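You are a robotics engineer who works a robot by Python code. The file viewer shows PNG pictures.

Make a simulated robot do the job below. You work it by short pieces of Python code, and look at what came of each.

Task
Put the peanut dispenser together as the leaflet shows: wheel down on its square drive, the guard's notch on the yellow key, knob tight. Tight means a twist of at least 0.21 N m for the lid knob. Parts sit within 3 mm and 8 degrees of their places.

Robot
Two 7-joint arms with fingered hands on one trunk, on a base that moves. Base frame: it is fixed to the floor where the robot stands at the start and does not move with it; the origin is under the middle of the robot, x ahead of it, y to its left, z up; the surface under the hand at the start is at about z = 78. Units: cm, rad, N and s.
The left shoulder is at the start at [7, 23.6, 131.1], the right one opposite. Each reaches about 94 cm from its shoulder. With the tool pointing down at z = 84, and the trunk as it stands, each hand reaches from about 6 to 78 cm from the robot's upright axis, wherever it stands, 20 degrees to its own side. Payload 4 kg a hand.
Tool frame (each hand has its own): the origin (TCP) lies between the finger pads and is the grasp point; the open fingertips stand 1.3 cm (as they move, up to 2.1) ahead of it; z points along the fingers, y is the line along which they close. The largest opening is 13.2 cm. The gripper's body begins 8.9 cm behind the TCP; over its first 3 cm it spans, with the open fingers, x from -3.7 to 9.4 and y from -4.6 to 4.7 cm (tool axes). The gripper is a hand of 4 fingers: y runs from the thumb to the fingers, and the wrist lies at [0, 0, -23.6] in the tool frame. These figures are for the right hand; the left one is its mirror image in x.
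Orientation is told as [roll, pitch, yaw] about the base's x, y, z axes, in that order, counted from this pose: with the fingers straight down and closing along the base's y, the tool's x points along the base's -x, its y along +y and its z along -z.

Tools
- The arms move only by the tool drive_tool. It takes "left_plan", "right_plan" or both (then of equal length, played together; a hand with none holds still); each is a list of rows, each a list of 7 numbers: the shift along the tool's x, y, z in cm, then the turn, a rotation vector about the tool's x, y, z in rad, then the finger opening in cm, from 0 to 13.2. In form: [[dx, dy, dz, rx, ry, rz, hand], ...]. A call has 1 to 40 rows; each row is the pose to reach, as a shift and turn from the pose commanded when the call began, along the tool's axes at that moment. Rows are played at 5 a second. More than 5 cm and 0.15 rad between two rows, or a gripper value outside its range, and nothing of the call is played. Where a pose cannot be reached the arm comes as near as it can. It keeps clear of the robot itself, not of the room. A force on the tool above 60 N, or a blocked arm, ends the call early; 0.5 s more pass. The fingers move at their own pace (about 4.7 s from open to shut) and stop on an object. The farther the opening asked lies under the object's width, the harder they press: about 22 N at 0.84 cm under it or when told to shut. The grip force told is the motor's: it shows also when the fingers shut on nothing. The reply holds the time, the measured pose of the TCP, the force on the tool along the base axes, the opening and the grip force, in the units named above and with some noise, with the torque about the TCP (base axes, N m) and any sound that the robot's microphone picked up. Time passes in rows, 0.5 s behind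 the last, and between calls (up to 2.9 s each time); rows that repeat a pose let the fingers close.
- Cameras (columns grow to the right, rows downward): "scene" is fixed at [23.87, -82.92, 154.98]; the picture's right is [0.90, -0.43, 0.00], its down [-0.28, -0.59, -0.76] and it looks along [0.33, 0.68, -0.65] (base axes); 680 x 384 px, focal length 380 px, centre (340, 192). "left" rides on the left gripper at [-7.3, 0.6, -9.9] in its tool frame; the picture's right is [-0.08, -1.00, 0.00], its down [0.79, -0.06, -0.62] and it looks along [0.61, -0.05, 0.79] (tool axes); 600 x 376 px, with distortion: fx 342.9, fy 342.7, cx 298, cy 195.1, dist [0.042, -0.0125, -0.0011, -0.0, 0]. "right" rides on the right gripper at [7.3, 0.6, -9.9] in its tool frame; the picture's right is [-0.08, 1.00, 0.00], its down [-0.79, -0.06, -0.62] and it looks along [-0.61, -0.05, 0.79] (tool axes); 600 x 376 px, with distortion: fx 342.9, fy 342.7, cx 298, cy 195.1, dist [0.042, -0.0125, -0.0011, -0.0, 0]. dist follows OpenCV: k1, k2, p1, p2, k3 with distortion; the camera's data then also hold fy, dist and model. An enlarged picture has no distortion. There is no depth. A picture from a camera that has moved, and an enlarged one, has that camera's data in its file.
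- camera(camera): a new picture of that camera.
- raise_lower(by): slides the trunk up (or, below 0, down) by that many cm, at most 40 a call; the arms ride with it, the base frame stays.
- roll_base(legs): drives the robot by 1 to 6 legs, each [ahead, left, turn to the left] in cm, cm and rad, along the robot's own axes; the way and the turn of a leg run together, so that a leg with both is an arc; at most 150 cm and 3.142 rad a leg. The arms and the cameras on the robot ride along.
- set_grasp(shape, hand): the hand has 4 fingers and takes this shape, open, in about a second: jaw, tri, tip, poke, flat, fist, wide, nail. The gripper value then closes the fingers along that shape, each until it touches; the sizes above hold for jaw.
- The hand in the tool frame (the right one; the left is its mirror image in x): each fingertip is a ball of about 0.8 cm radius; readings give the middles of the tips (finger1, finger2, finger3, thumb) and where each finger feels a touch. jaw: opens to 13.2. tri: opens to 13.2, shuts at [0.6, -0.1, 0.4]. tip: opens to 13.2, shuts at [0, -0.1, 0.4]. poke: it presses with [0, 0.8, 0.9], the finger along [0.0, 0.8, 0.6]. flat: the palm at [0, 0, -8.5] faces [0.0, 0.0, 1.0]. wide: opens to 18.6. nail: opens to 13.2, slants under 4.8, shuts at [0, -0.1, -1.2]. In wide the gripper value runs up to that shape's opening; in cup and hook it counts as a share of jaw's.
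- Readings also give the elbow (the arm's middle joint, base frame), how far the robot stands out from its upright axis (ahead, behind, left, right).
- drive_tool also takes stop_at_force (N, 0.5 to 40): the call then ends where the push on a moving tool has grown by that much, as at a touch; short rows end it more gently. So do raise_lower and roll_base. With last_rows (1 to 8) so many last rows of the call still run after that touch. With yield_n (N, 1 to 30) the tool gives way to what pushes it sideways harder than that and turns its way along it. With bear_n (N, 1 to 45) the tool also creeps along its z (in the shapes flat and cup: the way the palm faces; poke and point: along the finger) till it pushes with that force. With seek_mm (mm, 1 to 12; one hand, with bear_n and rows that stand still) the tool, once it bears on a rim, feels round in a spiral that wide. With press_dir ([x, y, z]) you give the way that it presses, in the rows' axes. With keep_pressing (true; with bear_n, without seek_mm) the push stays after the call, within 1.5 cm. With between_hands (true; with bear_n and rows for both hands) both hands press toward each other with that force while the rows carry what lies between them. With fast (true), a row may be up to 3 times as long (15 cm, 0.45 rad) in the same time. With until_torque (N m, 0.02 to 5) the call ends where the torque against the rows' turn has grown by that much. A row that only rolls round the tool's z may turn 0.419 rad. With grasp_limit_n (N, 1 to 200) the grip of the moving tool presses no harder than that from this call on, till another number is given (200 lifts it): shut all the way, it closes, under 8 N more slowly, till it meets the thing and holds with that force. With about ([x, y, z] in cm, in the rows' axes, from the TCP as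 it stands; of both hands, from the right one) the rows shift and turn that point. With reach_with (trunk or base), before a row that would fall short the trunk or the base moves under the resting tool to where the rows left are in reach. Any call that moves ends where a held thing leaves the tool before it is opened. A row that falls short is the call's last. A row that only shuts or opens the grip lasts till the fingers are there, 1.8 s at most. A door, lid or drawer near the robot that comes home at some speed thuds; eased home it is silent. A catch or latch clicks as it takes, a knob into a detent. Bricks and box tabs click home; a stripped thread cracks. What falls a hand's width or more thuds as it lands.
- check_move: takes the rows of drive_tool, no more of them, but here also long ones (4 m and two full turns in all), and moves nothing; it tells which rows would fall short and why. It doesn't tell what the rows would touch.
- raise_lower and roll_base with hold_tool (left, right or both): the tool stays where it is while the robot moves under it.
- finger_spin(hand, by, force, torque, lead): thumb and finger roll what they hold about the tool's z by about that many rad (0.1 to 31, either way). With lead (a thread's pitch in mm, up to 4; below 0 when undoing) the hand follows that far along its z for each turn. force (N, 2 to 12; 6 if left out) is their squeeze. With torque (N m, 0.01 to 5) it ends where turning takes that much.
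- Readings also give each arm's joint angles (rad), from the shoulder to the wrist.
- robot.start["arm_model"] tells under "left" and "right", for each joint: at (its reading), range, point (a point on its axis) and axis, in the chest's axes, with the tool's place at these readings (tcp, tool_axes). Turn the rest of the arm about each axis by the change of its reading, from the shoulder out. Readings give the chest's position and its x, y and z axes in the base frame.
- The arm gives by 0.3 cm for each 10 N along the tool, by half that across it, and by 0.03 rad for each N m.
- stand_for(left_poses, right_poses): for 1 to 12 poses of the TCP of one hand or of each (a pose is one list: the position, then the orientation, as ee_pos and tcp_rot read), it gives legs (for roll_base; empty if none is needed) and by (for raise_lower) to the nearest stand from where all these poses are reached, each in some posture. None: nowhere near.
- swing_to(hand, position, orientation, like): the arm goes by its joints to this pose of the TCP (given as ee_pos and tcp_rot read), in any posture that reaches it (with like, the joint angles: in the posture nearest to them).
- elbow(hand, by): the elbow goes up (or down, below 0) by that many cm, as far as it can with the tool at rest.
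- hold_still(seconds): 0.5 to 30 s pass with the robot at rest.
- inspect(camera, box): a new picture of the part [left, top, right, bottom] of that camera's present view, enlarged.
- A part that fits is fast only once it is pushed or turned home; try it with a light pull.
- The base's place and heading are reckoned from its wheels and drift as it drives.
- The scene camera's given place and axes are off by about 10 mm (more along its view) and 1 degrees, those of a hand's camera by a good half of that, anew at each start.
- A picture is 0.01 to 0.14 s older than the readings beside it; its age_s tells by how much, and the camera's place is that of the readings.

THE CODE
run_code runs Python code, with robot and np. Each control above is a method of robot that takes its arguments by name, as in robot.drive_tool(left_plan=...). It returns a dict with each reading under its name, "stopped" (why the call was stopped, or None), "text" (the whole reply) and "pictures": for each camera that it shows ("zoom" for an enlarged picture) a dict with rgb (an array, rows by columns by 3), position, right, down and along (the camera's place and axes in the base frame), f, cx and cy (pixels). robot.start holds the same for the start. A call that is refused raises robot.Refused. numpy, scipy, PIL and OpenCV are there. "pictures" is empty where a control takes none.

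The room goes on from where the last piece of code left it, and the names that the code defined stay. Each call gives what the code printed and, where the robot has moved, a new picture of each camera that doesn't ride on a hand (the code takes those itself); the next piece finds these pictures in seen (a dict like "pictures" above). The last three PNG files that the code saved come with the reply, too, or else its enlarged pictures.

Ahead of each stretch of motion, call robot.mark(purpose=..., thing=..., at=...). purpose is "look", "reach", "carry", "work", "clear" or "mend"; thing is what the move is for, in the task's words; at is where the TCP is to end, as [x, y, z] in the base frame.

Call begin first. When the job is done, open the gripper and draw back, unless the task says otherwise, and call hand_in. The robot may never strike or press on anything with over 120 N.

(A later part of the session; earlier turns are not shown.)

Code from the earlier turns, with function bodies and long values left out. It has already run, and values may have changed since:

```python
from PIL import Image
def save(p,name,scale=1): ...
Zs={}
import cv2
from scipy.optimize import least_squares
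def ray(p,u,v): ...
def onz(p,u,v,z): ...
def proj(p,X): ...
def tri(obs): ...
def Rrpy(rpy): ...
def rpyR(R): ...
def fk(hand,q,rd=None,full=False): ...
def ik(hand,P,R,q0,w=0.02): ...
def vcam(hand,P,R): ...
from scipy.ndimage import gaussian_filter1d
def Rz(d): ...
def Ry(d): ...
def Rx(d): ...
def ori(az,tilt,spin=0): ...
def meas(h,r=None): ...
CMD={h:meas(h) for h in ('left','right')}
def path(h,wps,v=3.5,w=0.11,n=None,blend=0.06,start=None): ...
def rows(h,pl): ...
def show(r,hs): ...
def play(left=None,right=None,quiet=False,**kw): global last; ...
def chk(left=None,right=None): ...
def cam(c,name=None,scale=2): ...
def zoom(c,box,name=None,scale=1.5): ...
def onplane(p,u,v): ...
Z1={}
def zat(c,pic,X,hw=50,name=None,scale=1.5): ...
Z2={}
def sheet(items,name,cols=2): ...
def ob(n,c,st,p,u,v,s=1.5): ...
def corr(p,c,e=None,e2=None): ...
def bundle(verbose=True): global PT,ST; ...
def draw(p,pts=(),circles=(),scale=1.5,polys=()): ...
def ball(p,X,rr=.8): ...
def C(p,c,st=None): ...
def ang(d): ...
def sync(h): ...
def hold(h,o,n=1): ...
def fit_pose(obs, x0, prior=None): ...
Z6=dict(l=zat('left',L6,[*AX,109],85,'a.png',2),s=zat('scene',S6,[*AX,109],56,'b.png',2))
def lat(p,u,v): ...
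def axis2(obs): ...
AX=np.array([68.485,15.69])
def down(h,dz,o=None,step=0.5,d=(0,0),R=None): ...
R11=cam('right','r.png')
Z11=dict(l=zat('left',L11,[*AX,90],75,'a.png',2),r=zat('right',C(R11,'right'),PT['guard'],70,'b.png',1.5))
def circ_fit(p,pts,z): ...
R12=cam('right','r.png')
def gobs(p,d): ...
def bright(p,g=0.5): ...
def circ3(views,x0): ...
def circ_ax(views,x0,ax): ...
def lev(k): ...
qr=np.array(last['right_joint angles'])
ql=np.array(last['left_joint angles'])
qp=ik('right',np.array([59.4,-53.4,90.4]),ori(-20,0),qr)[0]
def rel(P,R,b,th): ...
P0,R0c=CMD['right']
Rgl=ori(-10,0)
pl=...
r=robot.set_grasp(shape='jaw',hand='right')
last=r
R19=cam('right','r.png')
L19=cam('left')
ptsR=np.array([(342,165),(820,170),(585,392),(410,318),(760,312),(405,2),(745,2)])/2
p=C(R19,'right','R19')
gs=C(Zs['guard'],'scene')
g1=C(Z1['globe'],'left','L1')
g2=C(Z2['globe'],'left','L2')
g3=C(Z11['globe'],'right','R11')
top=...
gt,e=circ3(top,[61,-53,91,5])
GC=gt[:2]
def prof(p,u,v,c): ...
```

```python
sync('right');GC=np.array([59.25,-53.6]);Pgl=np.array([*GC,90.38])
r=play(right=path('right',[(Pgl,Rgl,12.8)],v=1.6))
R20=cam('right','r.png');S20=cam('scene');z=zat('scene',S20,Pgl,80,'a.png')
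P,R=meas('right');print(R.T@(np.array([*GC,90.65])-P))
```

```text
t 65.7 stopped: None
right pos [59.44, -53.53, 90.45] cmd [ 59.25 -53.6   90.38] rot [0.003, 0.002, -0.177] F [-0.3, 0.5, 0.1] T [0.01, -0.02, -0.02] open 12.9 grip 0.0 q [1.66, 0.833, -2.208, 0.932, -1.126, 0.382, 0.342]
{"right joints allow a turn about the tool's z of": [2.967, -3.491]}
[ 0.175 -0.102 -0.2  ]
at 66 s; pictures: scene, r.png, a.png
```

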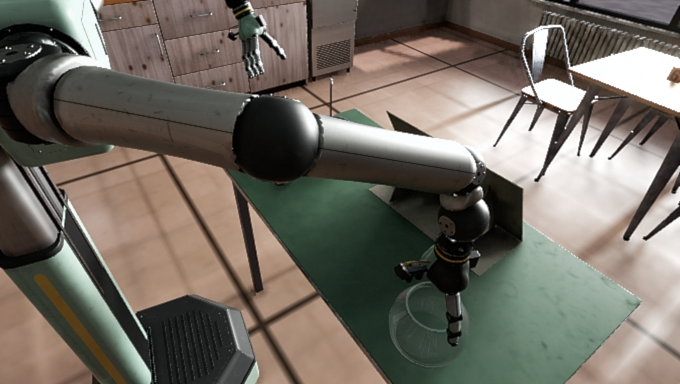

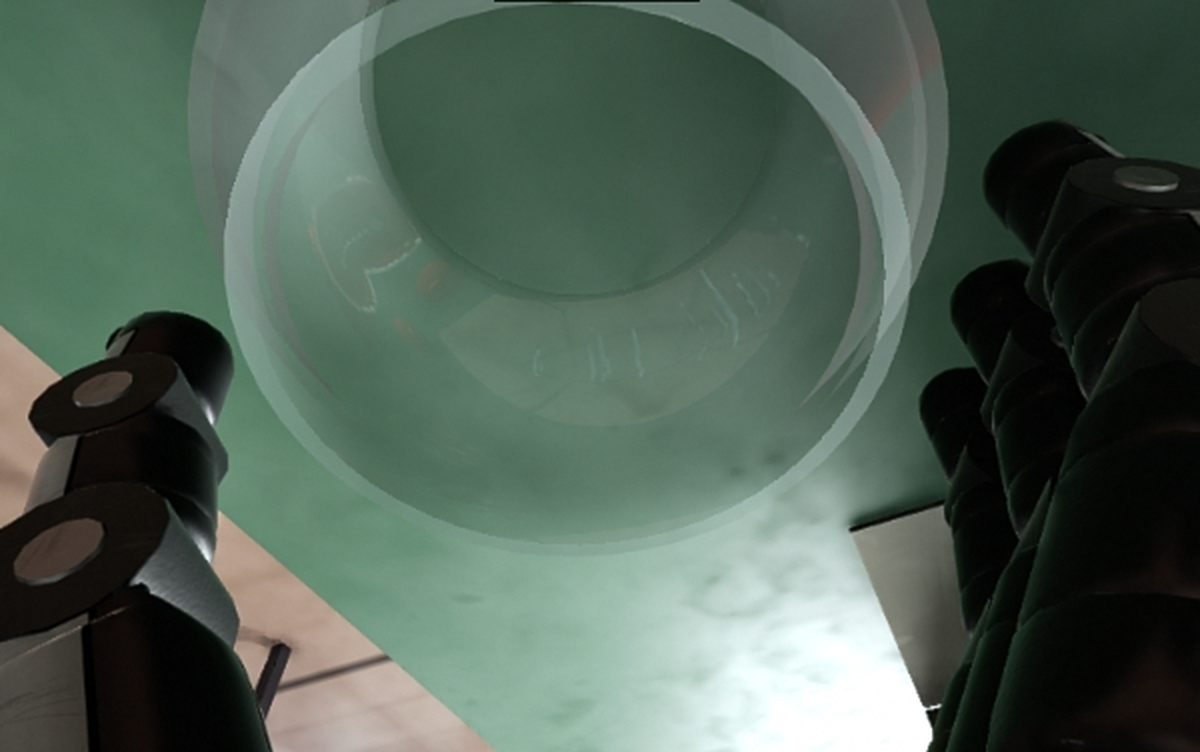

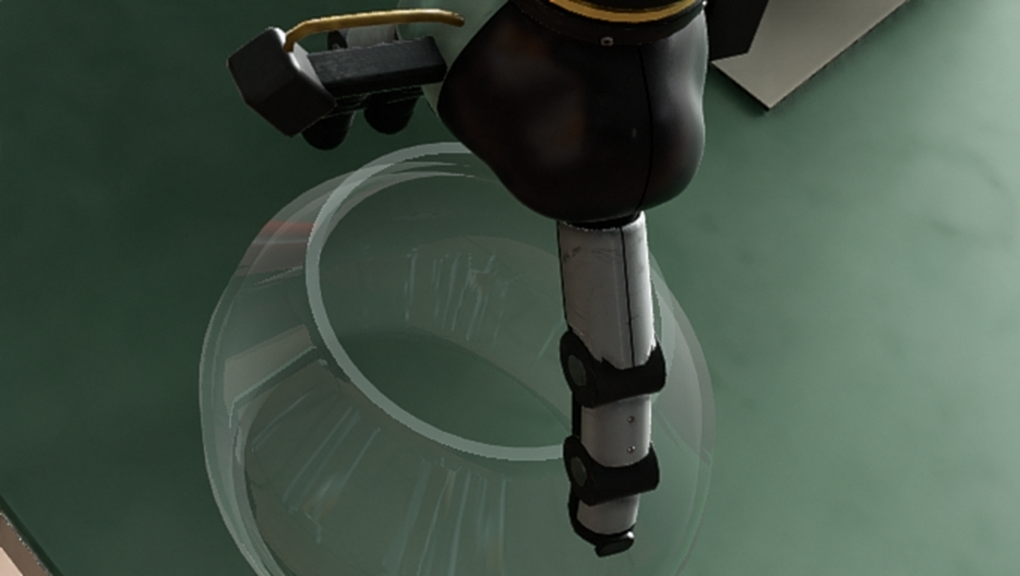

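```python
p=C(R20,'right');pts=np.array([(223,260),(911,240),(580,557),(320,468),(830,462),(400,2),(725,2),(290,87),(850,95)])/2
print(circ_fit(p,pts,90.65))
sync('right');Pc=CMD['right'][0]+[-0.12,-0.08,-0.08]
r=play(right=[(Pc,Rgl,11.4),(Pc,Rgl,9.6),(Pc,Rgl,9.6)],grasp_limit_n=24)
print(r['right_fingertips'])
R21=cam('right','r.png')
```

```text
(array([ 59.136, -53.544]), np.float64(5.550267745219702), np.float64(0.0707577177697436))
t 67.5 stopped: None
right pos [59.29, -53.61, 90.46] cmd [ 59.32 -53.61  90.37] rot [0.003, 0.0, -0.175] F [0.1, 0.4, -0.4] T [0.05, -0.02, 0.05] open 10.19 grip 18.6 q [1.66, 0.838, -2.208, 0.935, -1.124, 0.38, 0.339]
{'left_mean force': [0.03, 0.02, 0.04], 'right_mean force': [-0.2, -0.55, 0.33], 'right_touch': [[1.98, 5.11, 0.47], [-0.07, 5.53, 0.49], [-2.27, 4.99, 0.59], [0.12, -5.59, 0.17]], "right joints allow a turn about the tool's z of": [2.967, -3.491]}
[[2.28, 5.56, 0.64], [0.07, 6.01, 0.48], [-2.24, 5.69, 0.61], [0.02, -6.32, 0.42]]
at 67 s; pictures: scene, r.png
```

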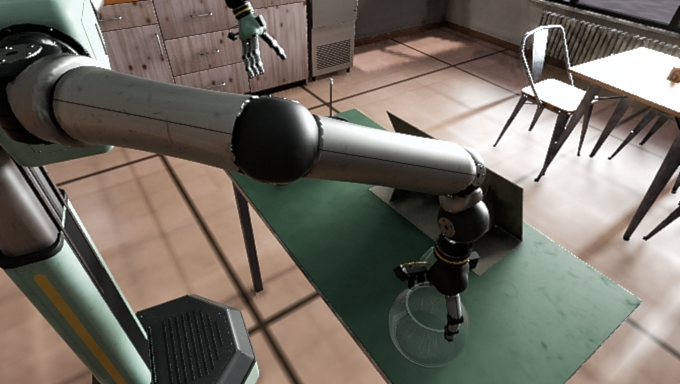

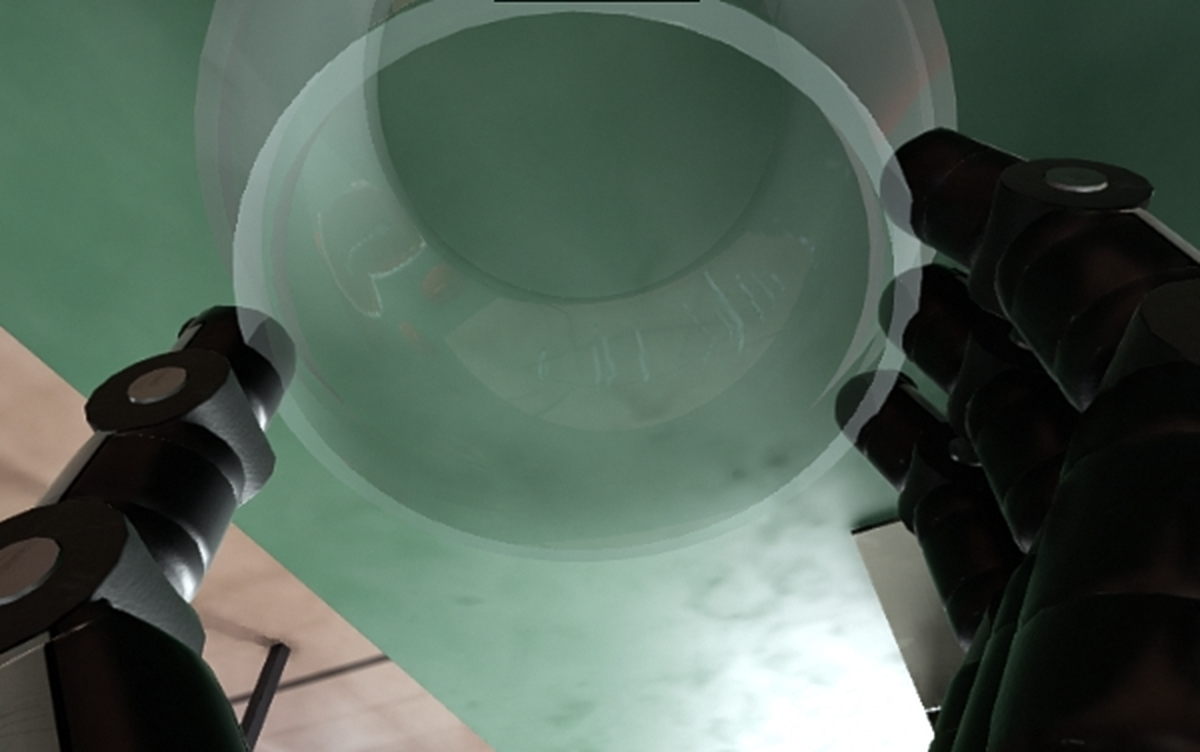

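```python
robot.mark(purpose='carry',thing='globe',at=[*AX,102.6])
sync('right');P0=CMD['right'][0];Pgrip=P0.copy()
r=play(right=path('right',[(P0+[0,0,3],Rgl,None)],v=1.0))
R22=cam('right','r.png')
```

```text
t 69.1 stopped: None
right pos [59.28, -53.61, 93.28] cmd [ 59.29 -53.61  93.46] rot [0.003, 0.0, -0.177] F [0.3, 0.1, -2.6] T [0.0, 0.0, -0.01] open 10.11 grip 13.7 q [1.724, 0.857, -2.201, 0.97, -1.185, 0.37, 0.33]
{'right_touch': [[1.99, 5.13, 0.53], [-0.06, 5.43, 0.55], [-2.06, 4.93, 0.63], [0.07, -5.7, 0.11]], "right joints allow a turn about the tool's z of": [2.793, -3.491]}
at 69 s; pictures: scene, r.png
```

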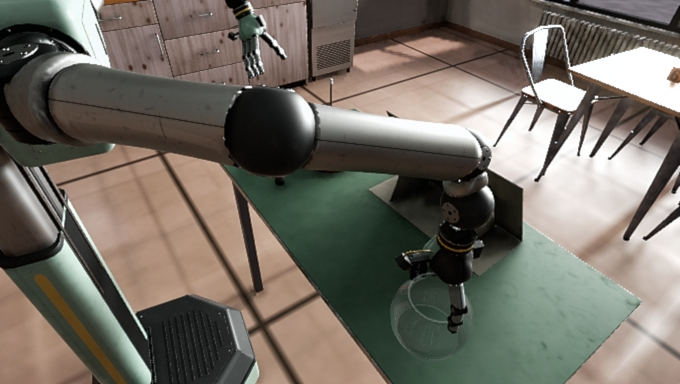

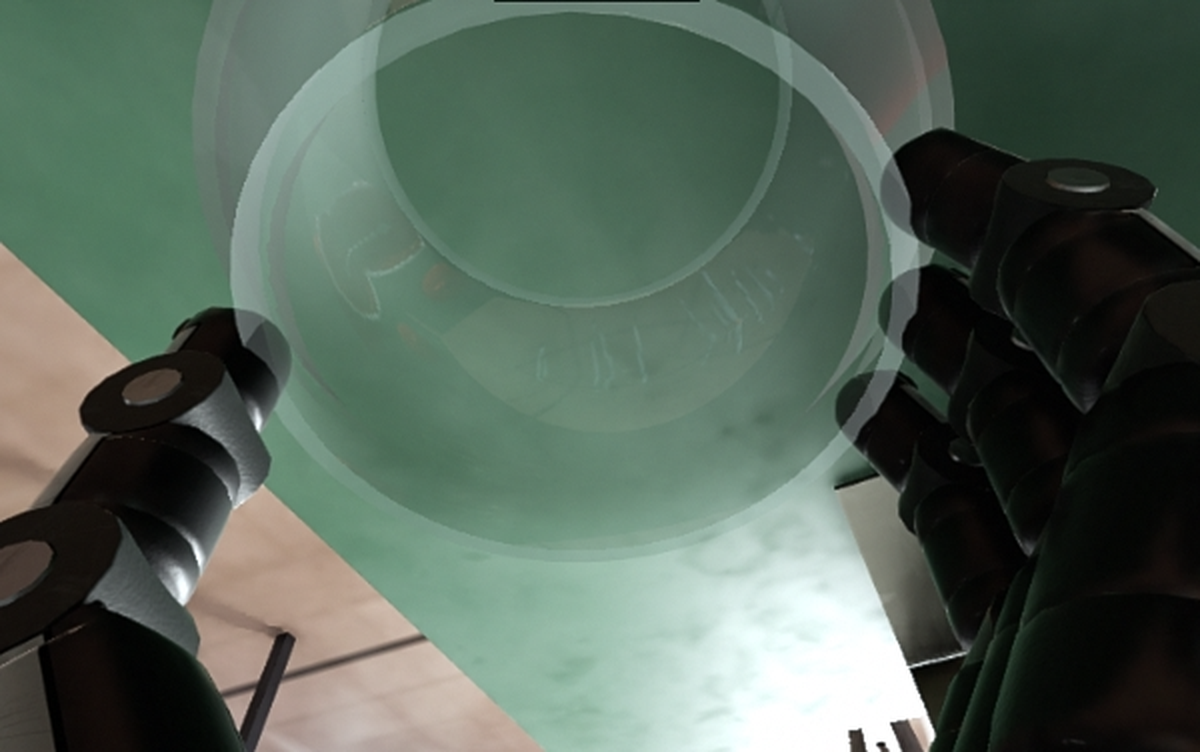

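```python
Pa=np.array([58.0,0.3,122.2]);Ra=ori(22,0)
pl=path('right',[([58.5,-48,102],ori(-8,0),9.0),([57,-22,119],ori(8,0),9.0),(Pa,Ra,9.0)],v=3.0,blend=0.08)
chk(right=pl)
r=play(right=pl)
R23=cam('right')
if r['stopped'] is None and r['right_finger_force']>8 and r['right_ee_pos'][2]>121.5:
    r=robot.roll_base(legs=[[12,1.5,0.22]],hold_tool='left');last=r;print(r['text'])
    for h in CMD: CMD[h]=meas(h)
R24=cam('right','r.png');L24=cam('left','l.png');S24=cam('scene');z=zat('scene',S24,[*AX,104],130,'a.png')
```

```text
every row is in reach
right fingertips at the last pose, as now bent (base frame): [[53.8, 4.7, 121.6], [55.8, 6.0, 121.6], [58.1, 6.5, 121.5], [60.4, -5.4, 121.7]]
t 74.4 stopped: None
right pos [58.1, 0.54, 122.17] cmd [ 58.    0.3 122.2] rot [0.004, 0.0, 0.383] F [-0.6, -0.2, -3.2] T [0.0, 0.0, 0.02] open 10.02 grip 22.1 q [2.323, -0.061, -2.183, 1.211, -1.246, 0.923, 0.806]
{'right_touch': [[2.01, 5.04, 0.46], [-0.06, 5.43, 0.51], [-2.1, 5.06, 0.62], [0.05, -5.67, 0.06]], "right joints allow a turn about the tool's z of": [2.269, -4.189]}
time: 77.9
left_ee_pos: [54.78, 32.12, 107.6]
left_tcp_rot: [0.003, 0.492, 2.23]
left_contact_force: [0.4, -0.2, 0.2]
left_torque: [0.02, -0.03, -0.01]
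left_opening: 13.17
left_finger_force: 0.1
left_shape: jaw
left_fingertips: [[-2.3, 7.43, 0.62], [-0.04, 7.41, 0.49], [2.28, 7.3, 0.56], [0.07, -7.61, 0.39]]
left_joint angles: [1.765, 1.173, -1.642, 2.189, -1.121, 0.161, -0.042]
left_elbow: [22.55, 60.71, 133.8]
right_ee_pos: [68.24, 15.49, 122.03]
right_tcp_rot: [0.004, -0.001, 0.594]
right_contact_force: [0.9, 0.2, -3.2]
right_torque: [0.02, -0.04, -0.02]
right_opening: 10.02
right_finger_force: 22.3
right_shape: jaw
right_fingertips: [[2.3, 5.57, 0.49], [0.07, 6.01, 0.48], [-2.25, 5.48, 0.65], [0.02, -6.32, 0.42]]
right_touch: [[1.98, 5.18, 0.49], [-0.15, 5.37, 0.47], [-2.26, 5.0, 0.55], [0.0, -5.67, 0.09]]
right_joint angles: [2.325, -0.068, -2.187, 1.203, -1.25, 0.932, 0.801]
right_elbow: [48.09, -8.39, 153.51]
trunk travel left (down, up): [-79.0, 15.0]
robot x, y, heading: [11.01, 3.0, 0.215]
stands out: [63.4, 28.8, 61.6, 29.9]
chest position: [12.03, 3.02, 131.04]
chest axes: [[0.9776, 0.2106, -0.004], [-0.2106, 0.9776, -0.0016], [0.0036, 0.0024, 1.0]]
at 78 s; pictures: scene, r.png, l.png, a.png
```

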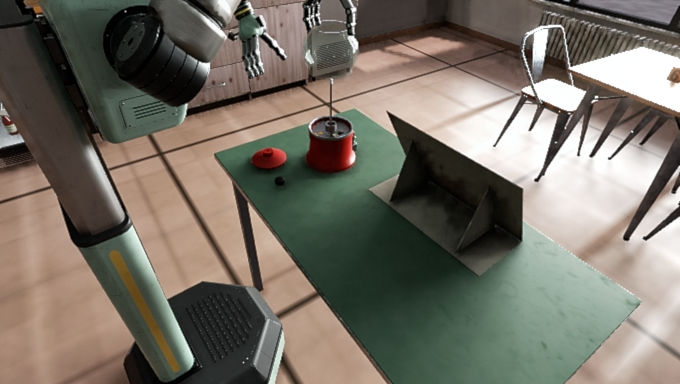

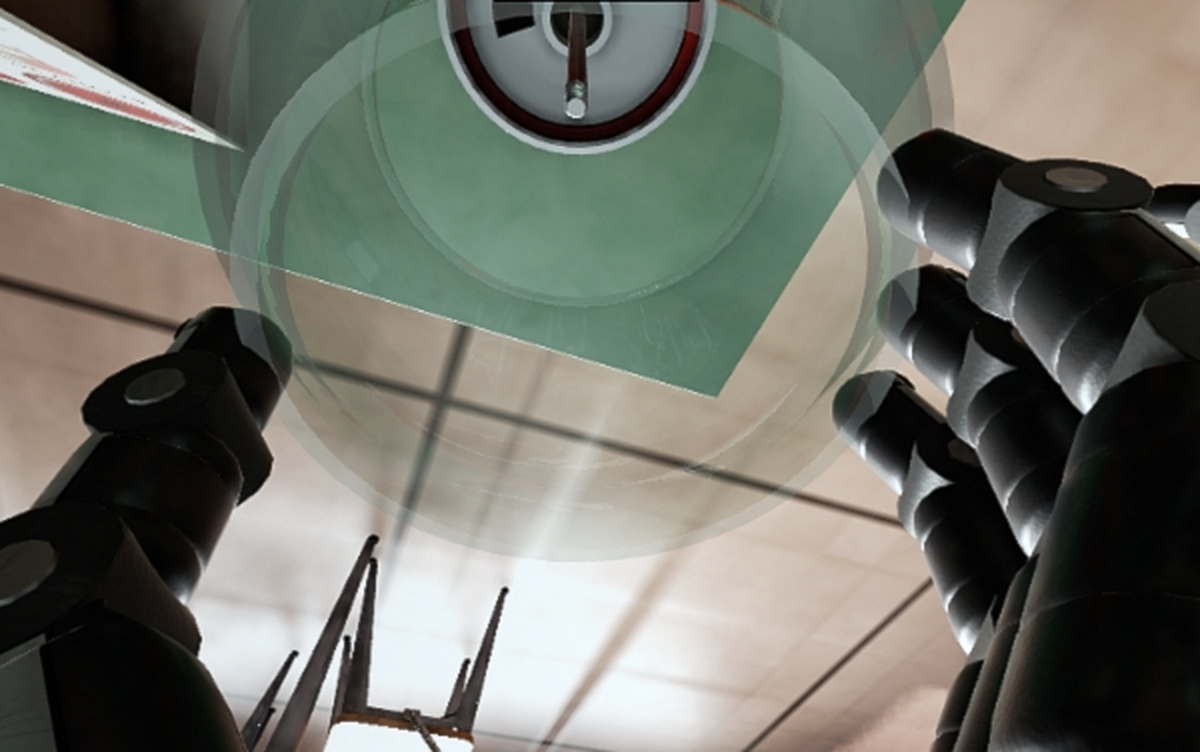

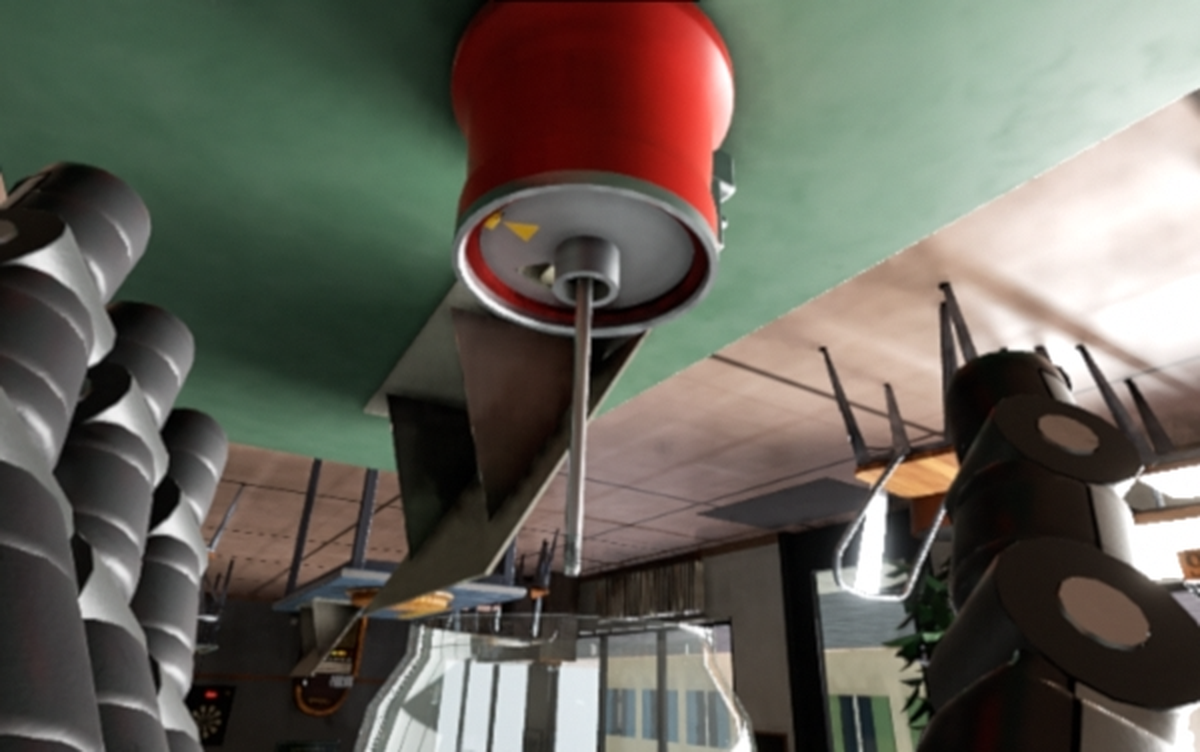

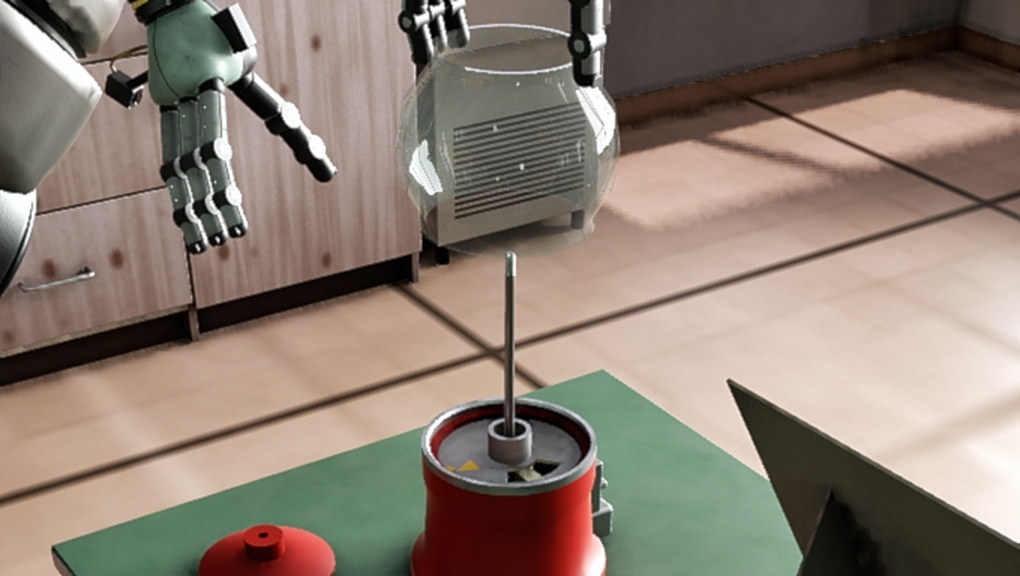

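```python
pr_=C(R24,'right');pl_=C(L24,'left')
rod,e=tri([(pr_,575.5/2,108/2),(pl_,572.5/2,574/2)]);print(rod,e,PT['rod'])
g,e=tri([(pr_,576.5/2,21/2),(pl_,585/2,289/2)]);print(g,e)
ptsT=np.array([(233,265),(921,250),(583,562),(400,7),(718,2)])/2
ct=circ_fit(C(R21,'right'),ptsT,90.65);print(ct)
cT=Rgl.T@(np.array([*ct[0],77.97])-Pgrip);print(cT)
AX2=(rod[:2]+g[:2])/2
P,R=meas('right');Rq=ori(34,0)
P1=np.array([*AX2,91.9])-Rq@cT
r=play(right=path('right',[(P1,R,None)],v=1.7))
R25=cam('right','r.png');L25=cam('left');S25=cam('scene');Z25=dict(l=zat('left',L25,[*AX2,92],90,'a.png',2),r=zoom('right',[160,0,420,163],'b.png',2),s=zat('scene',S25,[*AX2,93],56))
```

```text
[ 68.56   15.56  107.306] [0.08, 0.08] [ 68.471  15.693 107.322]
[68.622 15.538 91.938] [0.02, 0.02]
(array([ 59.284, -53.384]), np.float64(5.623793635597286), np.float64(0.04839048574790006))
[ 0.045  0.222 12.49 ]
t 81.4 stopped: None
right pos [68.75, 15.32, 104.58] cmd [ 68.752  15.39  104.39 ] rot [0.004, -0.001, 0.594] F [0.2, -0.1, -1.4] T [0.0, -0.01, -0.01] open 10.02 grip 21.5 q [2.018, 0.007, -2.166, 1.353, -1.075, 0.559, 0.97]
{'right_touch': [[2.0, 5.09, 0.49], [-0.11, 5.43, 0.48], [-2.2, 5.03, 0.61], [0.06, -5.72, 0.02]], "right joints allow a turn about the tool's z of": [2.269, -4.189]}
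at 81 s; pictures: scene, r.png, a.png, b.png
```

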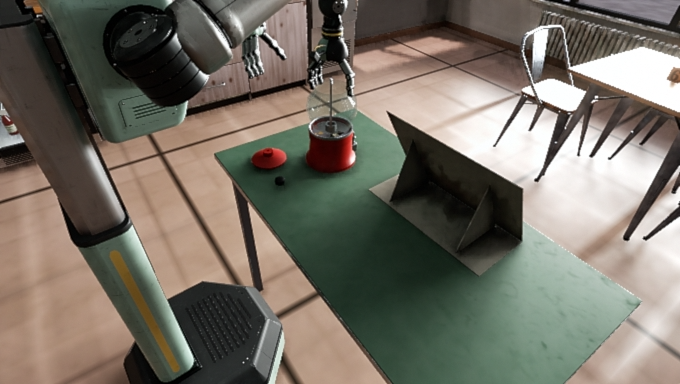

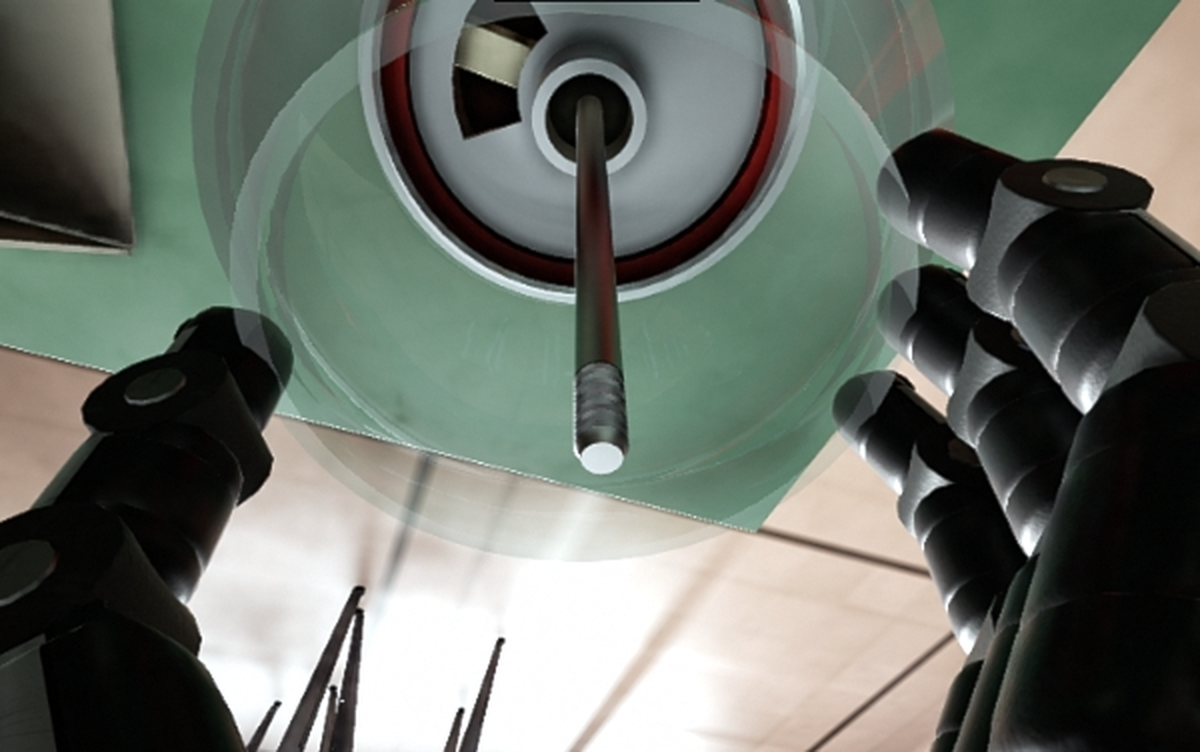

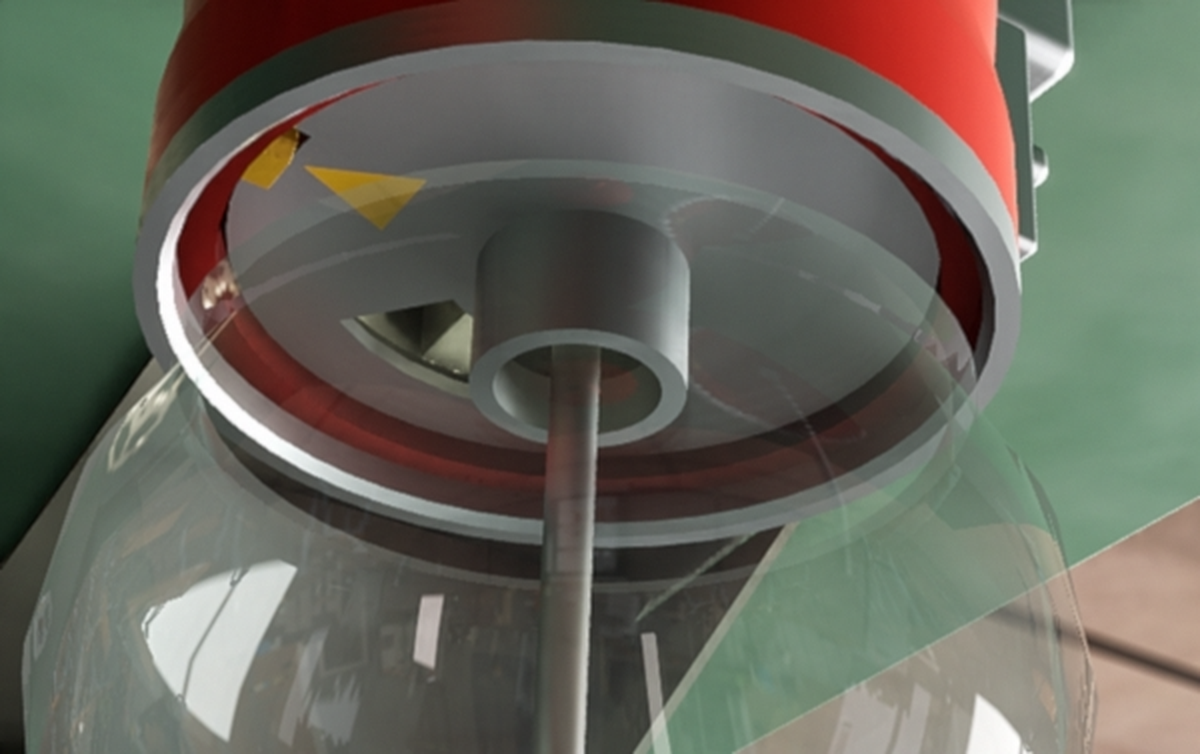

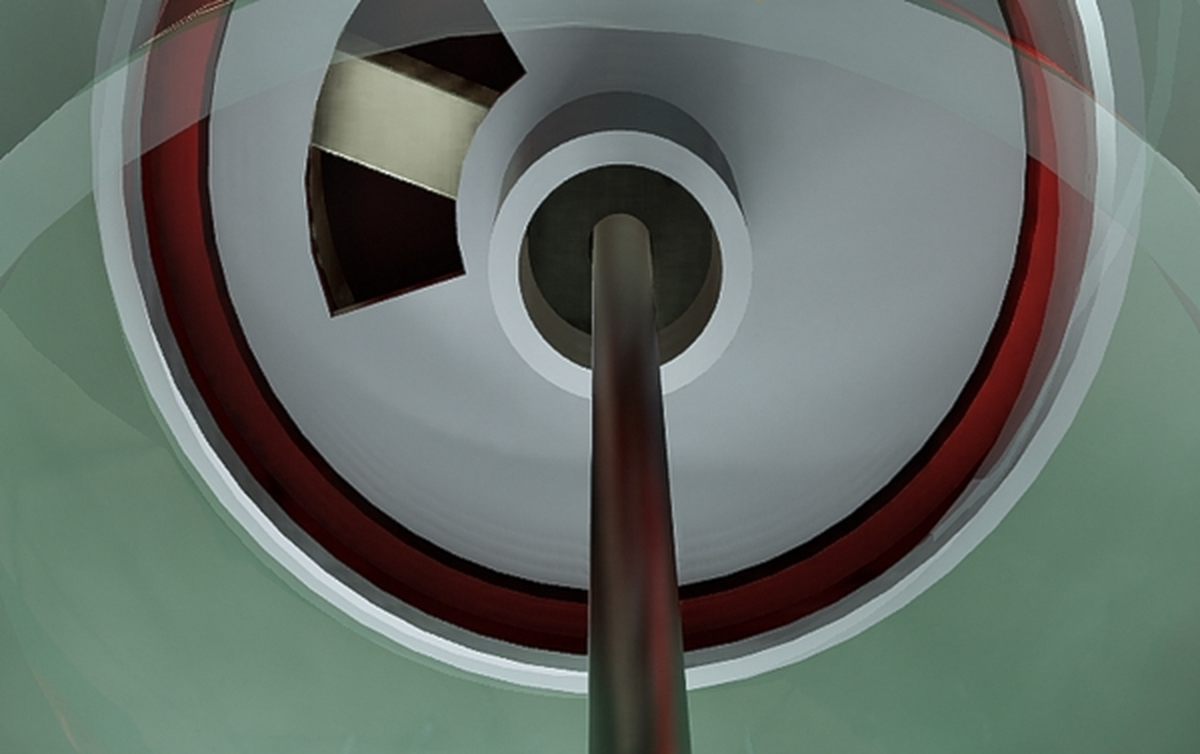

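```python
pr_=C(R25,'right');pz=C(Z25['r'],'right');pl_=C(Z25['l'],'left')
print('rod',tri([(pr_,601/2,458/2),(C(L25,'left'),572.5/2,574/2)]))
hub,e=tri([(pz,620.5/2,270/2),(pl_,578.5/2,391/2)]);print('hub',hub,e)
print('rim R',circ_fit(pz,np.array([(92,140),(1146,150),(680,690),(300,580),(1000,540)])/2,91.05))
print('rim L',circ_fit(pl_,np.array([(133,280),(1023,300),(570,40),(640,547)])/2,91.05))
# foot ring by edge search in the picture with plain background (same in-hand pose)
def edge_circle(img,p,c0,r0,z,dr=0.35,angs=None,sign=None,sm=1.0):
    g=cv2.GaussianBlur(np.asarray(img).astype('float32').mean(2),(0,0),sm);pts=[]
    for a in (np.radians(np.arange(0,360,6)) if angs is None else np.radians(angs)):
        rs=np.linspace(r0-dr,r0+dr,41);X=np.c_[c0[0]+rs*np.cos(a),c0[1]+rs*np.sin(a),z+0*rs];uv=proj(p,X).astype('float32')
        if uv.min()<3 or uv[:,0].max()>g.shape[1]-3 or uv[:,1].max()>g.shape[0]-3: continue
        v=cv2.remap(g,uv[None,:,0]-.5,uv[None,:,1]-.5,cv2.INTER_CUBIC)[0];d=np.gradient(gaussian_filter1d(v,2))
        i=np.argmax(np.abs(d) if sign is None else sign*d)
        if 1<i<39: pts.append(X[i,:2])
    pts=np.array(pts);s=least_squares(lambda x:np.linalg.norm(pts-x[:2],axis=1)-x[2],[*c0,r0],loss='soft_l1',f_scale=.02)
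    return s.x,len(pts),np.median(np.abs(s.fun))
f0=circ_fit(pr_,np.array([(362,90),(793,85),(580,307),(430,245),(730,240)])/2,92.1);print('foot',f0)
ft=edge_circle(R22['rgb'],pr_,f0[0],f0[1],92.1,sign=-1,sm=.7);print(ft)
ft2=edge_circle(R24['rgb'],pr_,f0[0],f0[1],92.1,sm=.7);print(ft2)
Image.fromarray(draw(pl_,circles=[([*ft[0][:2],92.1],ft[0][2]),([*ft[0][:2],97.9],8.25)],scale=2)).save('a.png')
Image.fromarray(draw(pz,circles=[([*ft[0][:2],92.1],ft[0][2])],scale=2)).save('b.png');save(Z25['s'],'c.png',2)
```

```text
rod (array([ 68.636,  15.535, 107.333]), [0.01, 0.01])
hub [68.636 15.484 91.956] [0.06, 0.06]
rim R (array([68.546, 15.523]), np.float64(7.363899531982935), np.float64(0.1223824972831391))
rim L (array([68.557, 15.604]), np.float64(7.317935499622537), np.float64(0.016527401551440946))
foot (array([68.847, 15.207]), np.float64(6.676471427197531), np.float64(0.03346622795427745))
(array([68.857, 15.238,  6.666]), 35, np.float64(0.008616319547412488))
(array([69.002, 15.228,  6.532]), 39, np.float64(0.04590719596850068))
at 81 s; pictures: a.png, b.png, c.png
```

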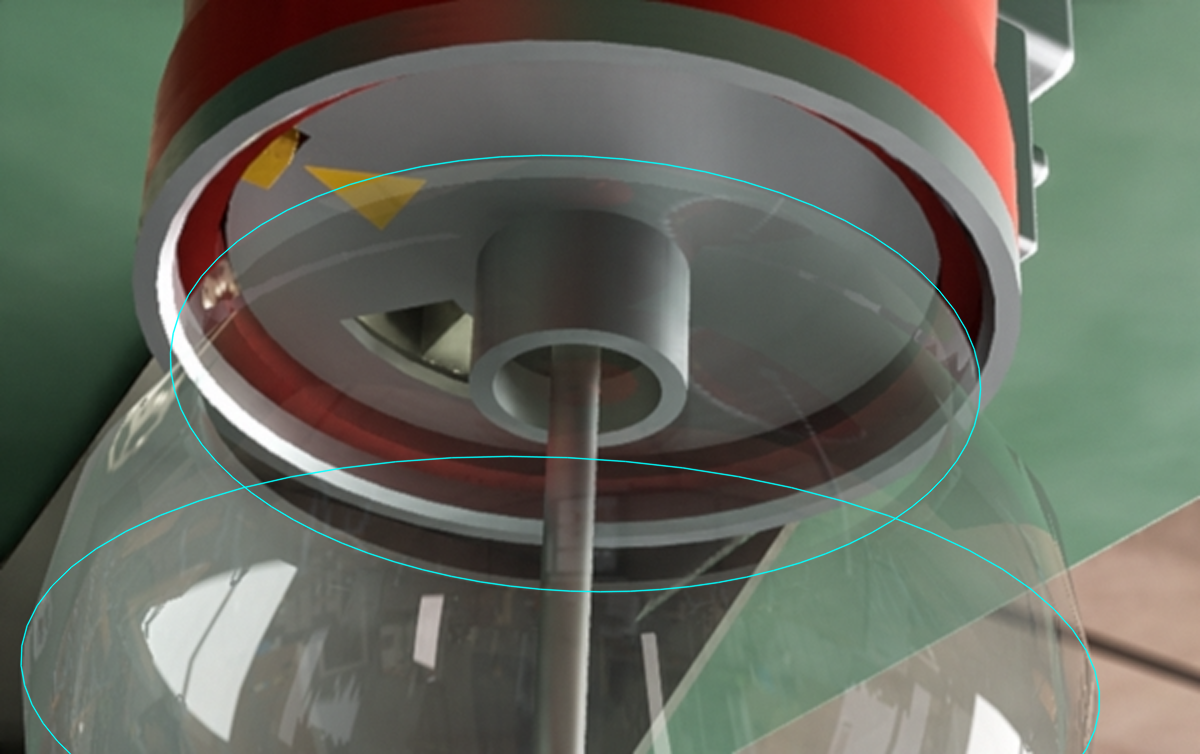

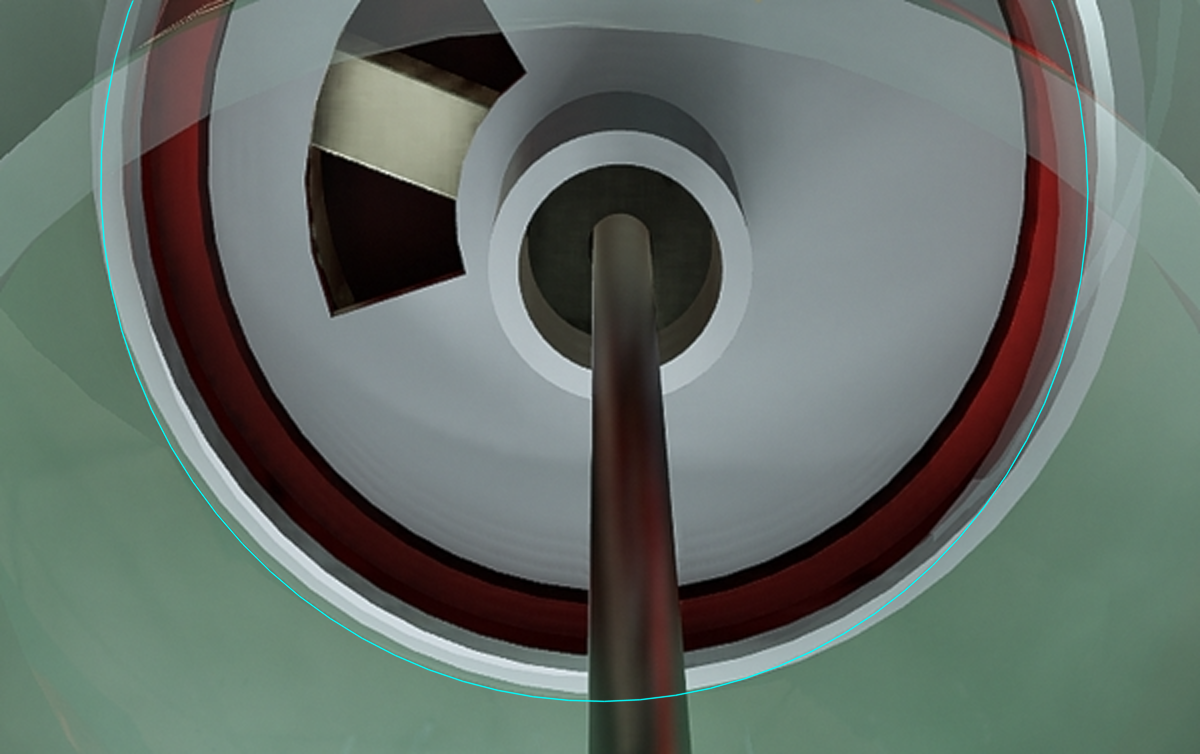

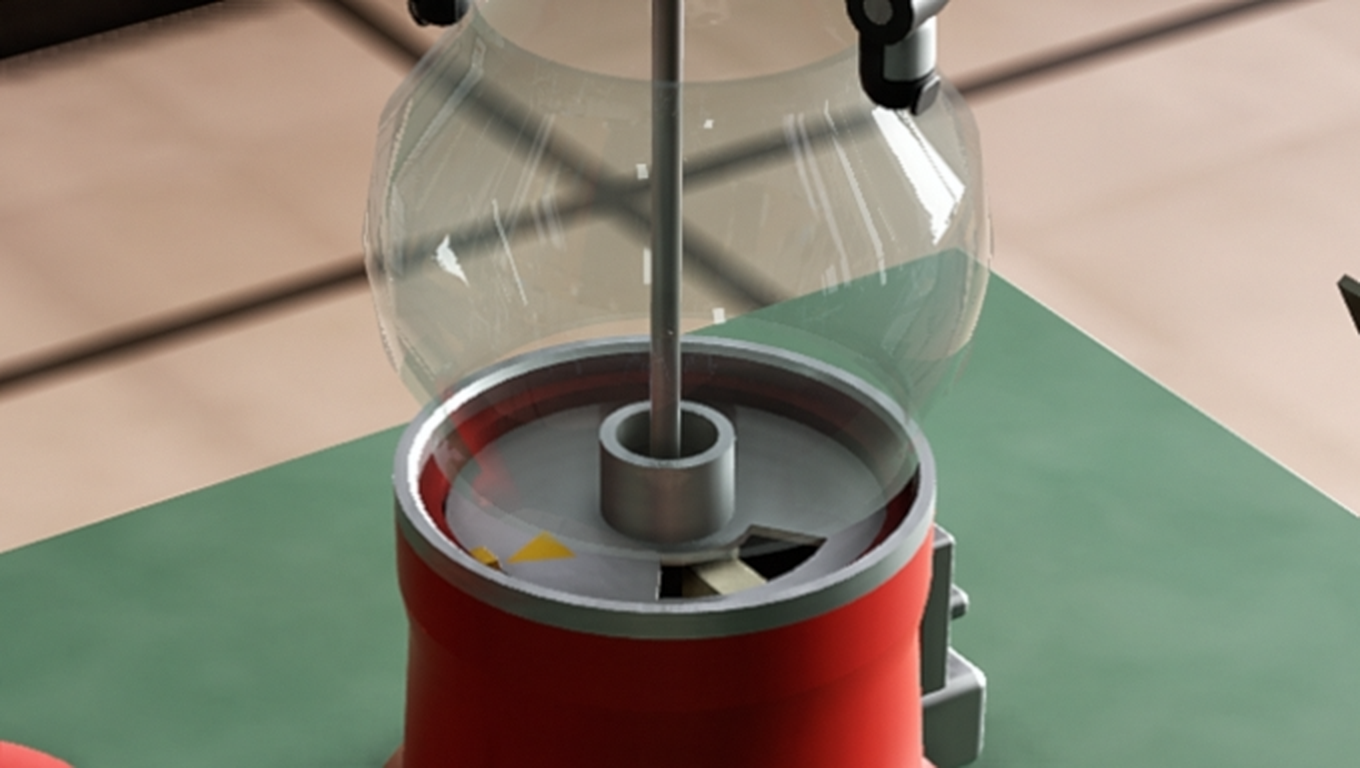

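```python
sync('right');P0,Rq=CMD['right']
r=play(right=down('right',0.7,d=(-0.19,0.28),step=0.24))
R26=cam('right');L26=cam('left');Z26=dict(l=zat('left',L26,[*AX2,92],90),r=zoom('right',[160,0,420,163],'b.png',2))
pr_=C(R26,'right');pz=C(Z26['r'],'right');zf=meas('right')[0][2]-12.49
print('foot',edge_circle(R22['rgb'],pr_,[68.65,15.5],6.66,zf,sign=-1,sm=.7))
print('rim',edge_circle(pz['rgb'],pz,[68.6,15.52],7.33,91.05,sign=-1,sm=1),'hub',edge_circle(pz['rgb'],pz,[68.6,15.52],1.41,91.96,dr=.25,sign=1,sm=1))
```

```text
t 82.3 stopped: None
right pos [68.55, 15.49, 103.68] cmd [ 68.56  15.6  103.88] rot [0.004, 0.001, 0.595] F [0.3, -0.5, -2.9] T [0.01, 0.02, 0.0] open 10.02 grip 22.2 q [2.004, 0.002, -2.166, 1.351, -1.072, 0.548, 0.977]
{'right_touch': [[1.96, 5.06, 0.52], [-0.14, 5.42, 0.57], [-2.18, 5.02, 0.61], [0.1, -5.65, 0.05]], "right joints allow a turn about the tool's z of": [2.094, -4.189]}
foot (array([68.685, 15.489,  6.656]), 35, np.float64(0.014604972076866396))
rim (array([68.516, 15.447,  7.27 ]), 39, np.float64(0.00562090780623592)) hub (array([68.597, 15.471,  1.391]), 59, np.float64(0.003359688044459297))
at 82 s; pictures: scene, b.png
```

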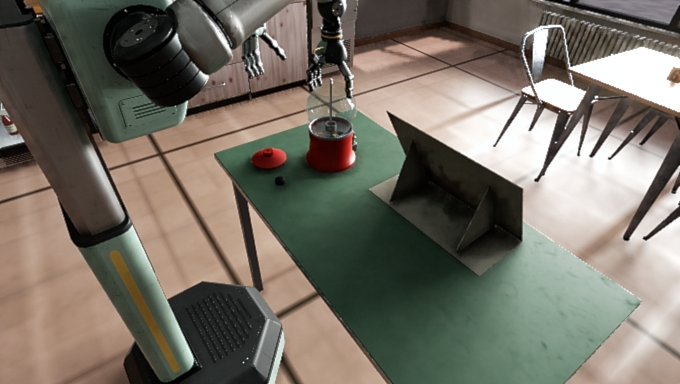

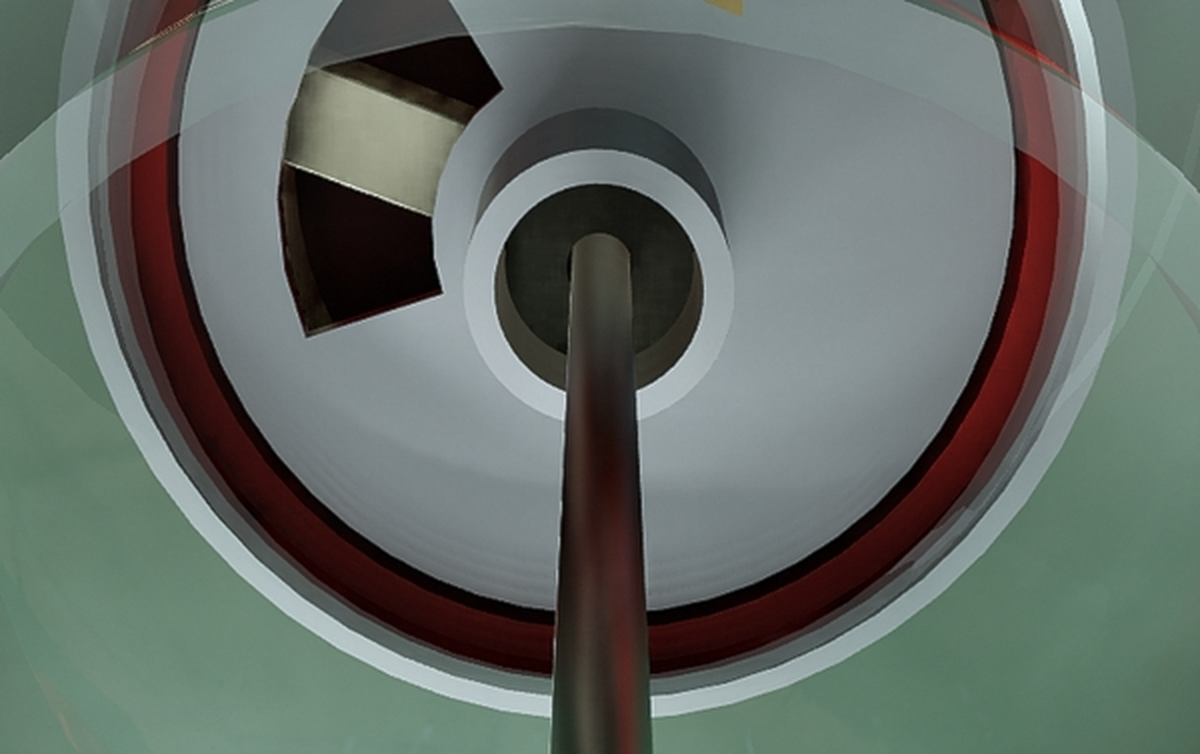

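```python
sync('right')
r=play(right=down('right',1.5,d=(-0.05,0.0),step=0.19),stop_at_force=6)
R27=cam('right','r.png');L27=cam('left');S27=cam('scene');Z27=dict(l=zat('left',L27,[*AX2,96],150,'a.png',2),r=zoom('right',[160,0,420,163]),s=zat('scene',S27,[*AX2,96],66,'b.png',2))
```

```text
t 84.8 stopped: stopped in row 8 (right hand): the force on the tool changed by as much as was asked; the commanded pose now lies on the row's line, as far along as the tool got
right pos [68.46, 15.52, 102.58] cmd [ 68.46  15.52 102.58] rot [0.003, 0.001, 0.595] F [-0.7, 0.8, -2.4] T [0.01, -0.02, 0.01] open 10.01 grip 22.2 q [1.979, 0.0, -2.169, 1.347, -1.063, 0.525, 0.977]
{'right_touch': [[1.98, 5.13, 0.52], [-0.04, 5.4, 0.42], [-2.15, 4.97, 0.54], [0.07, -5.67, 0.13]], "right joints allow a turn about the tool's z of": [2.269, -4.189], 'stopped in row 8 (right hand)': "the force on the tool changed by as much as was asked; the commanded pose now lies on the row's line, as far along as the tool got"}
at 85 s; pictures: scene, r.png, a.png, b.png
```

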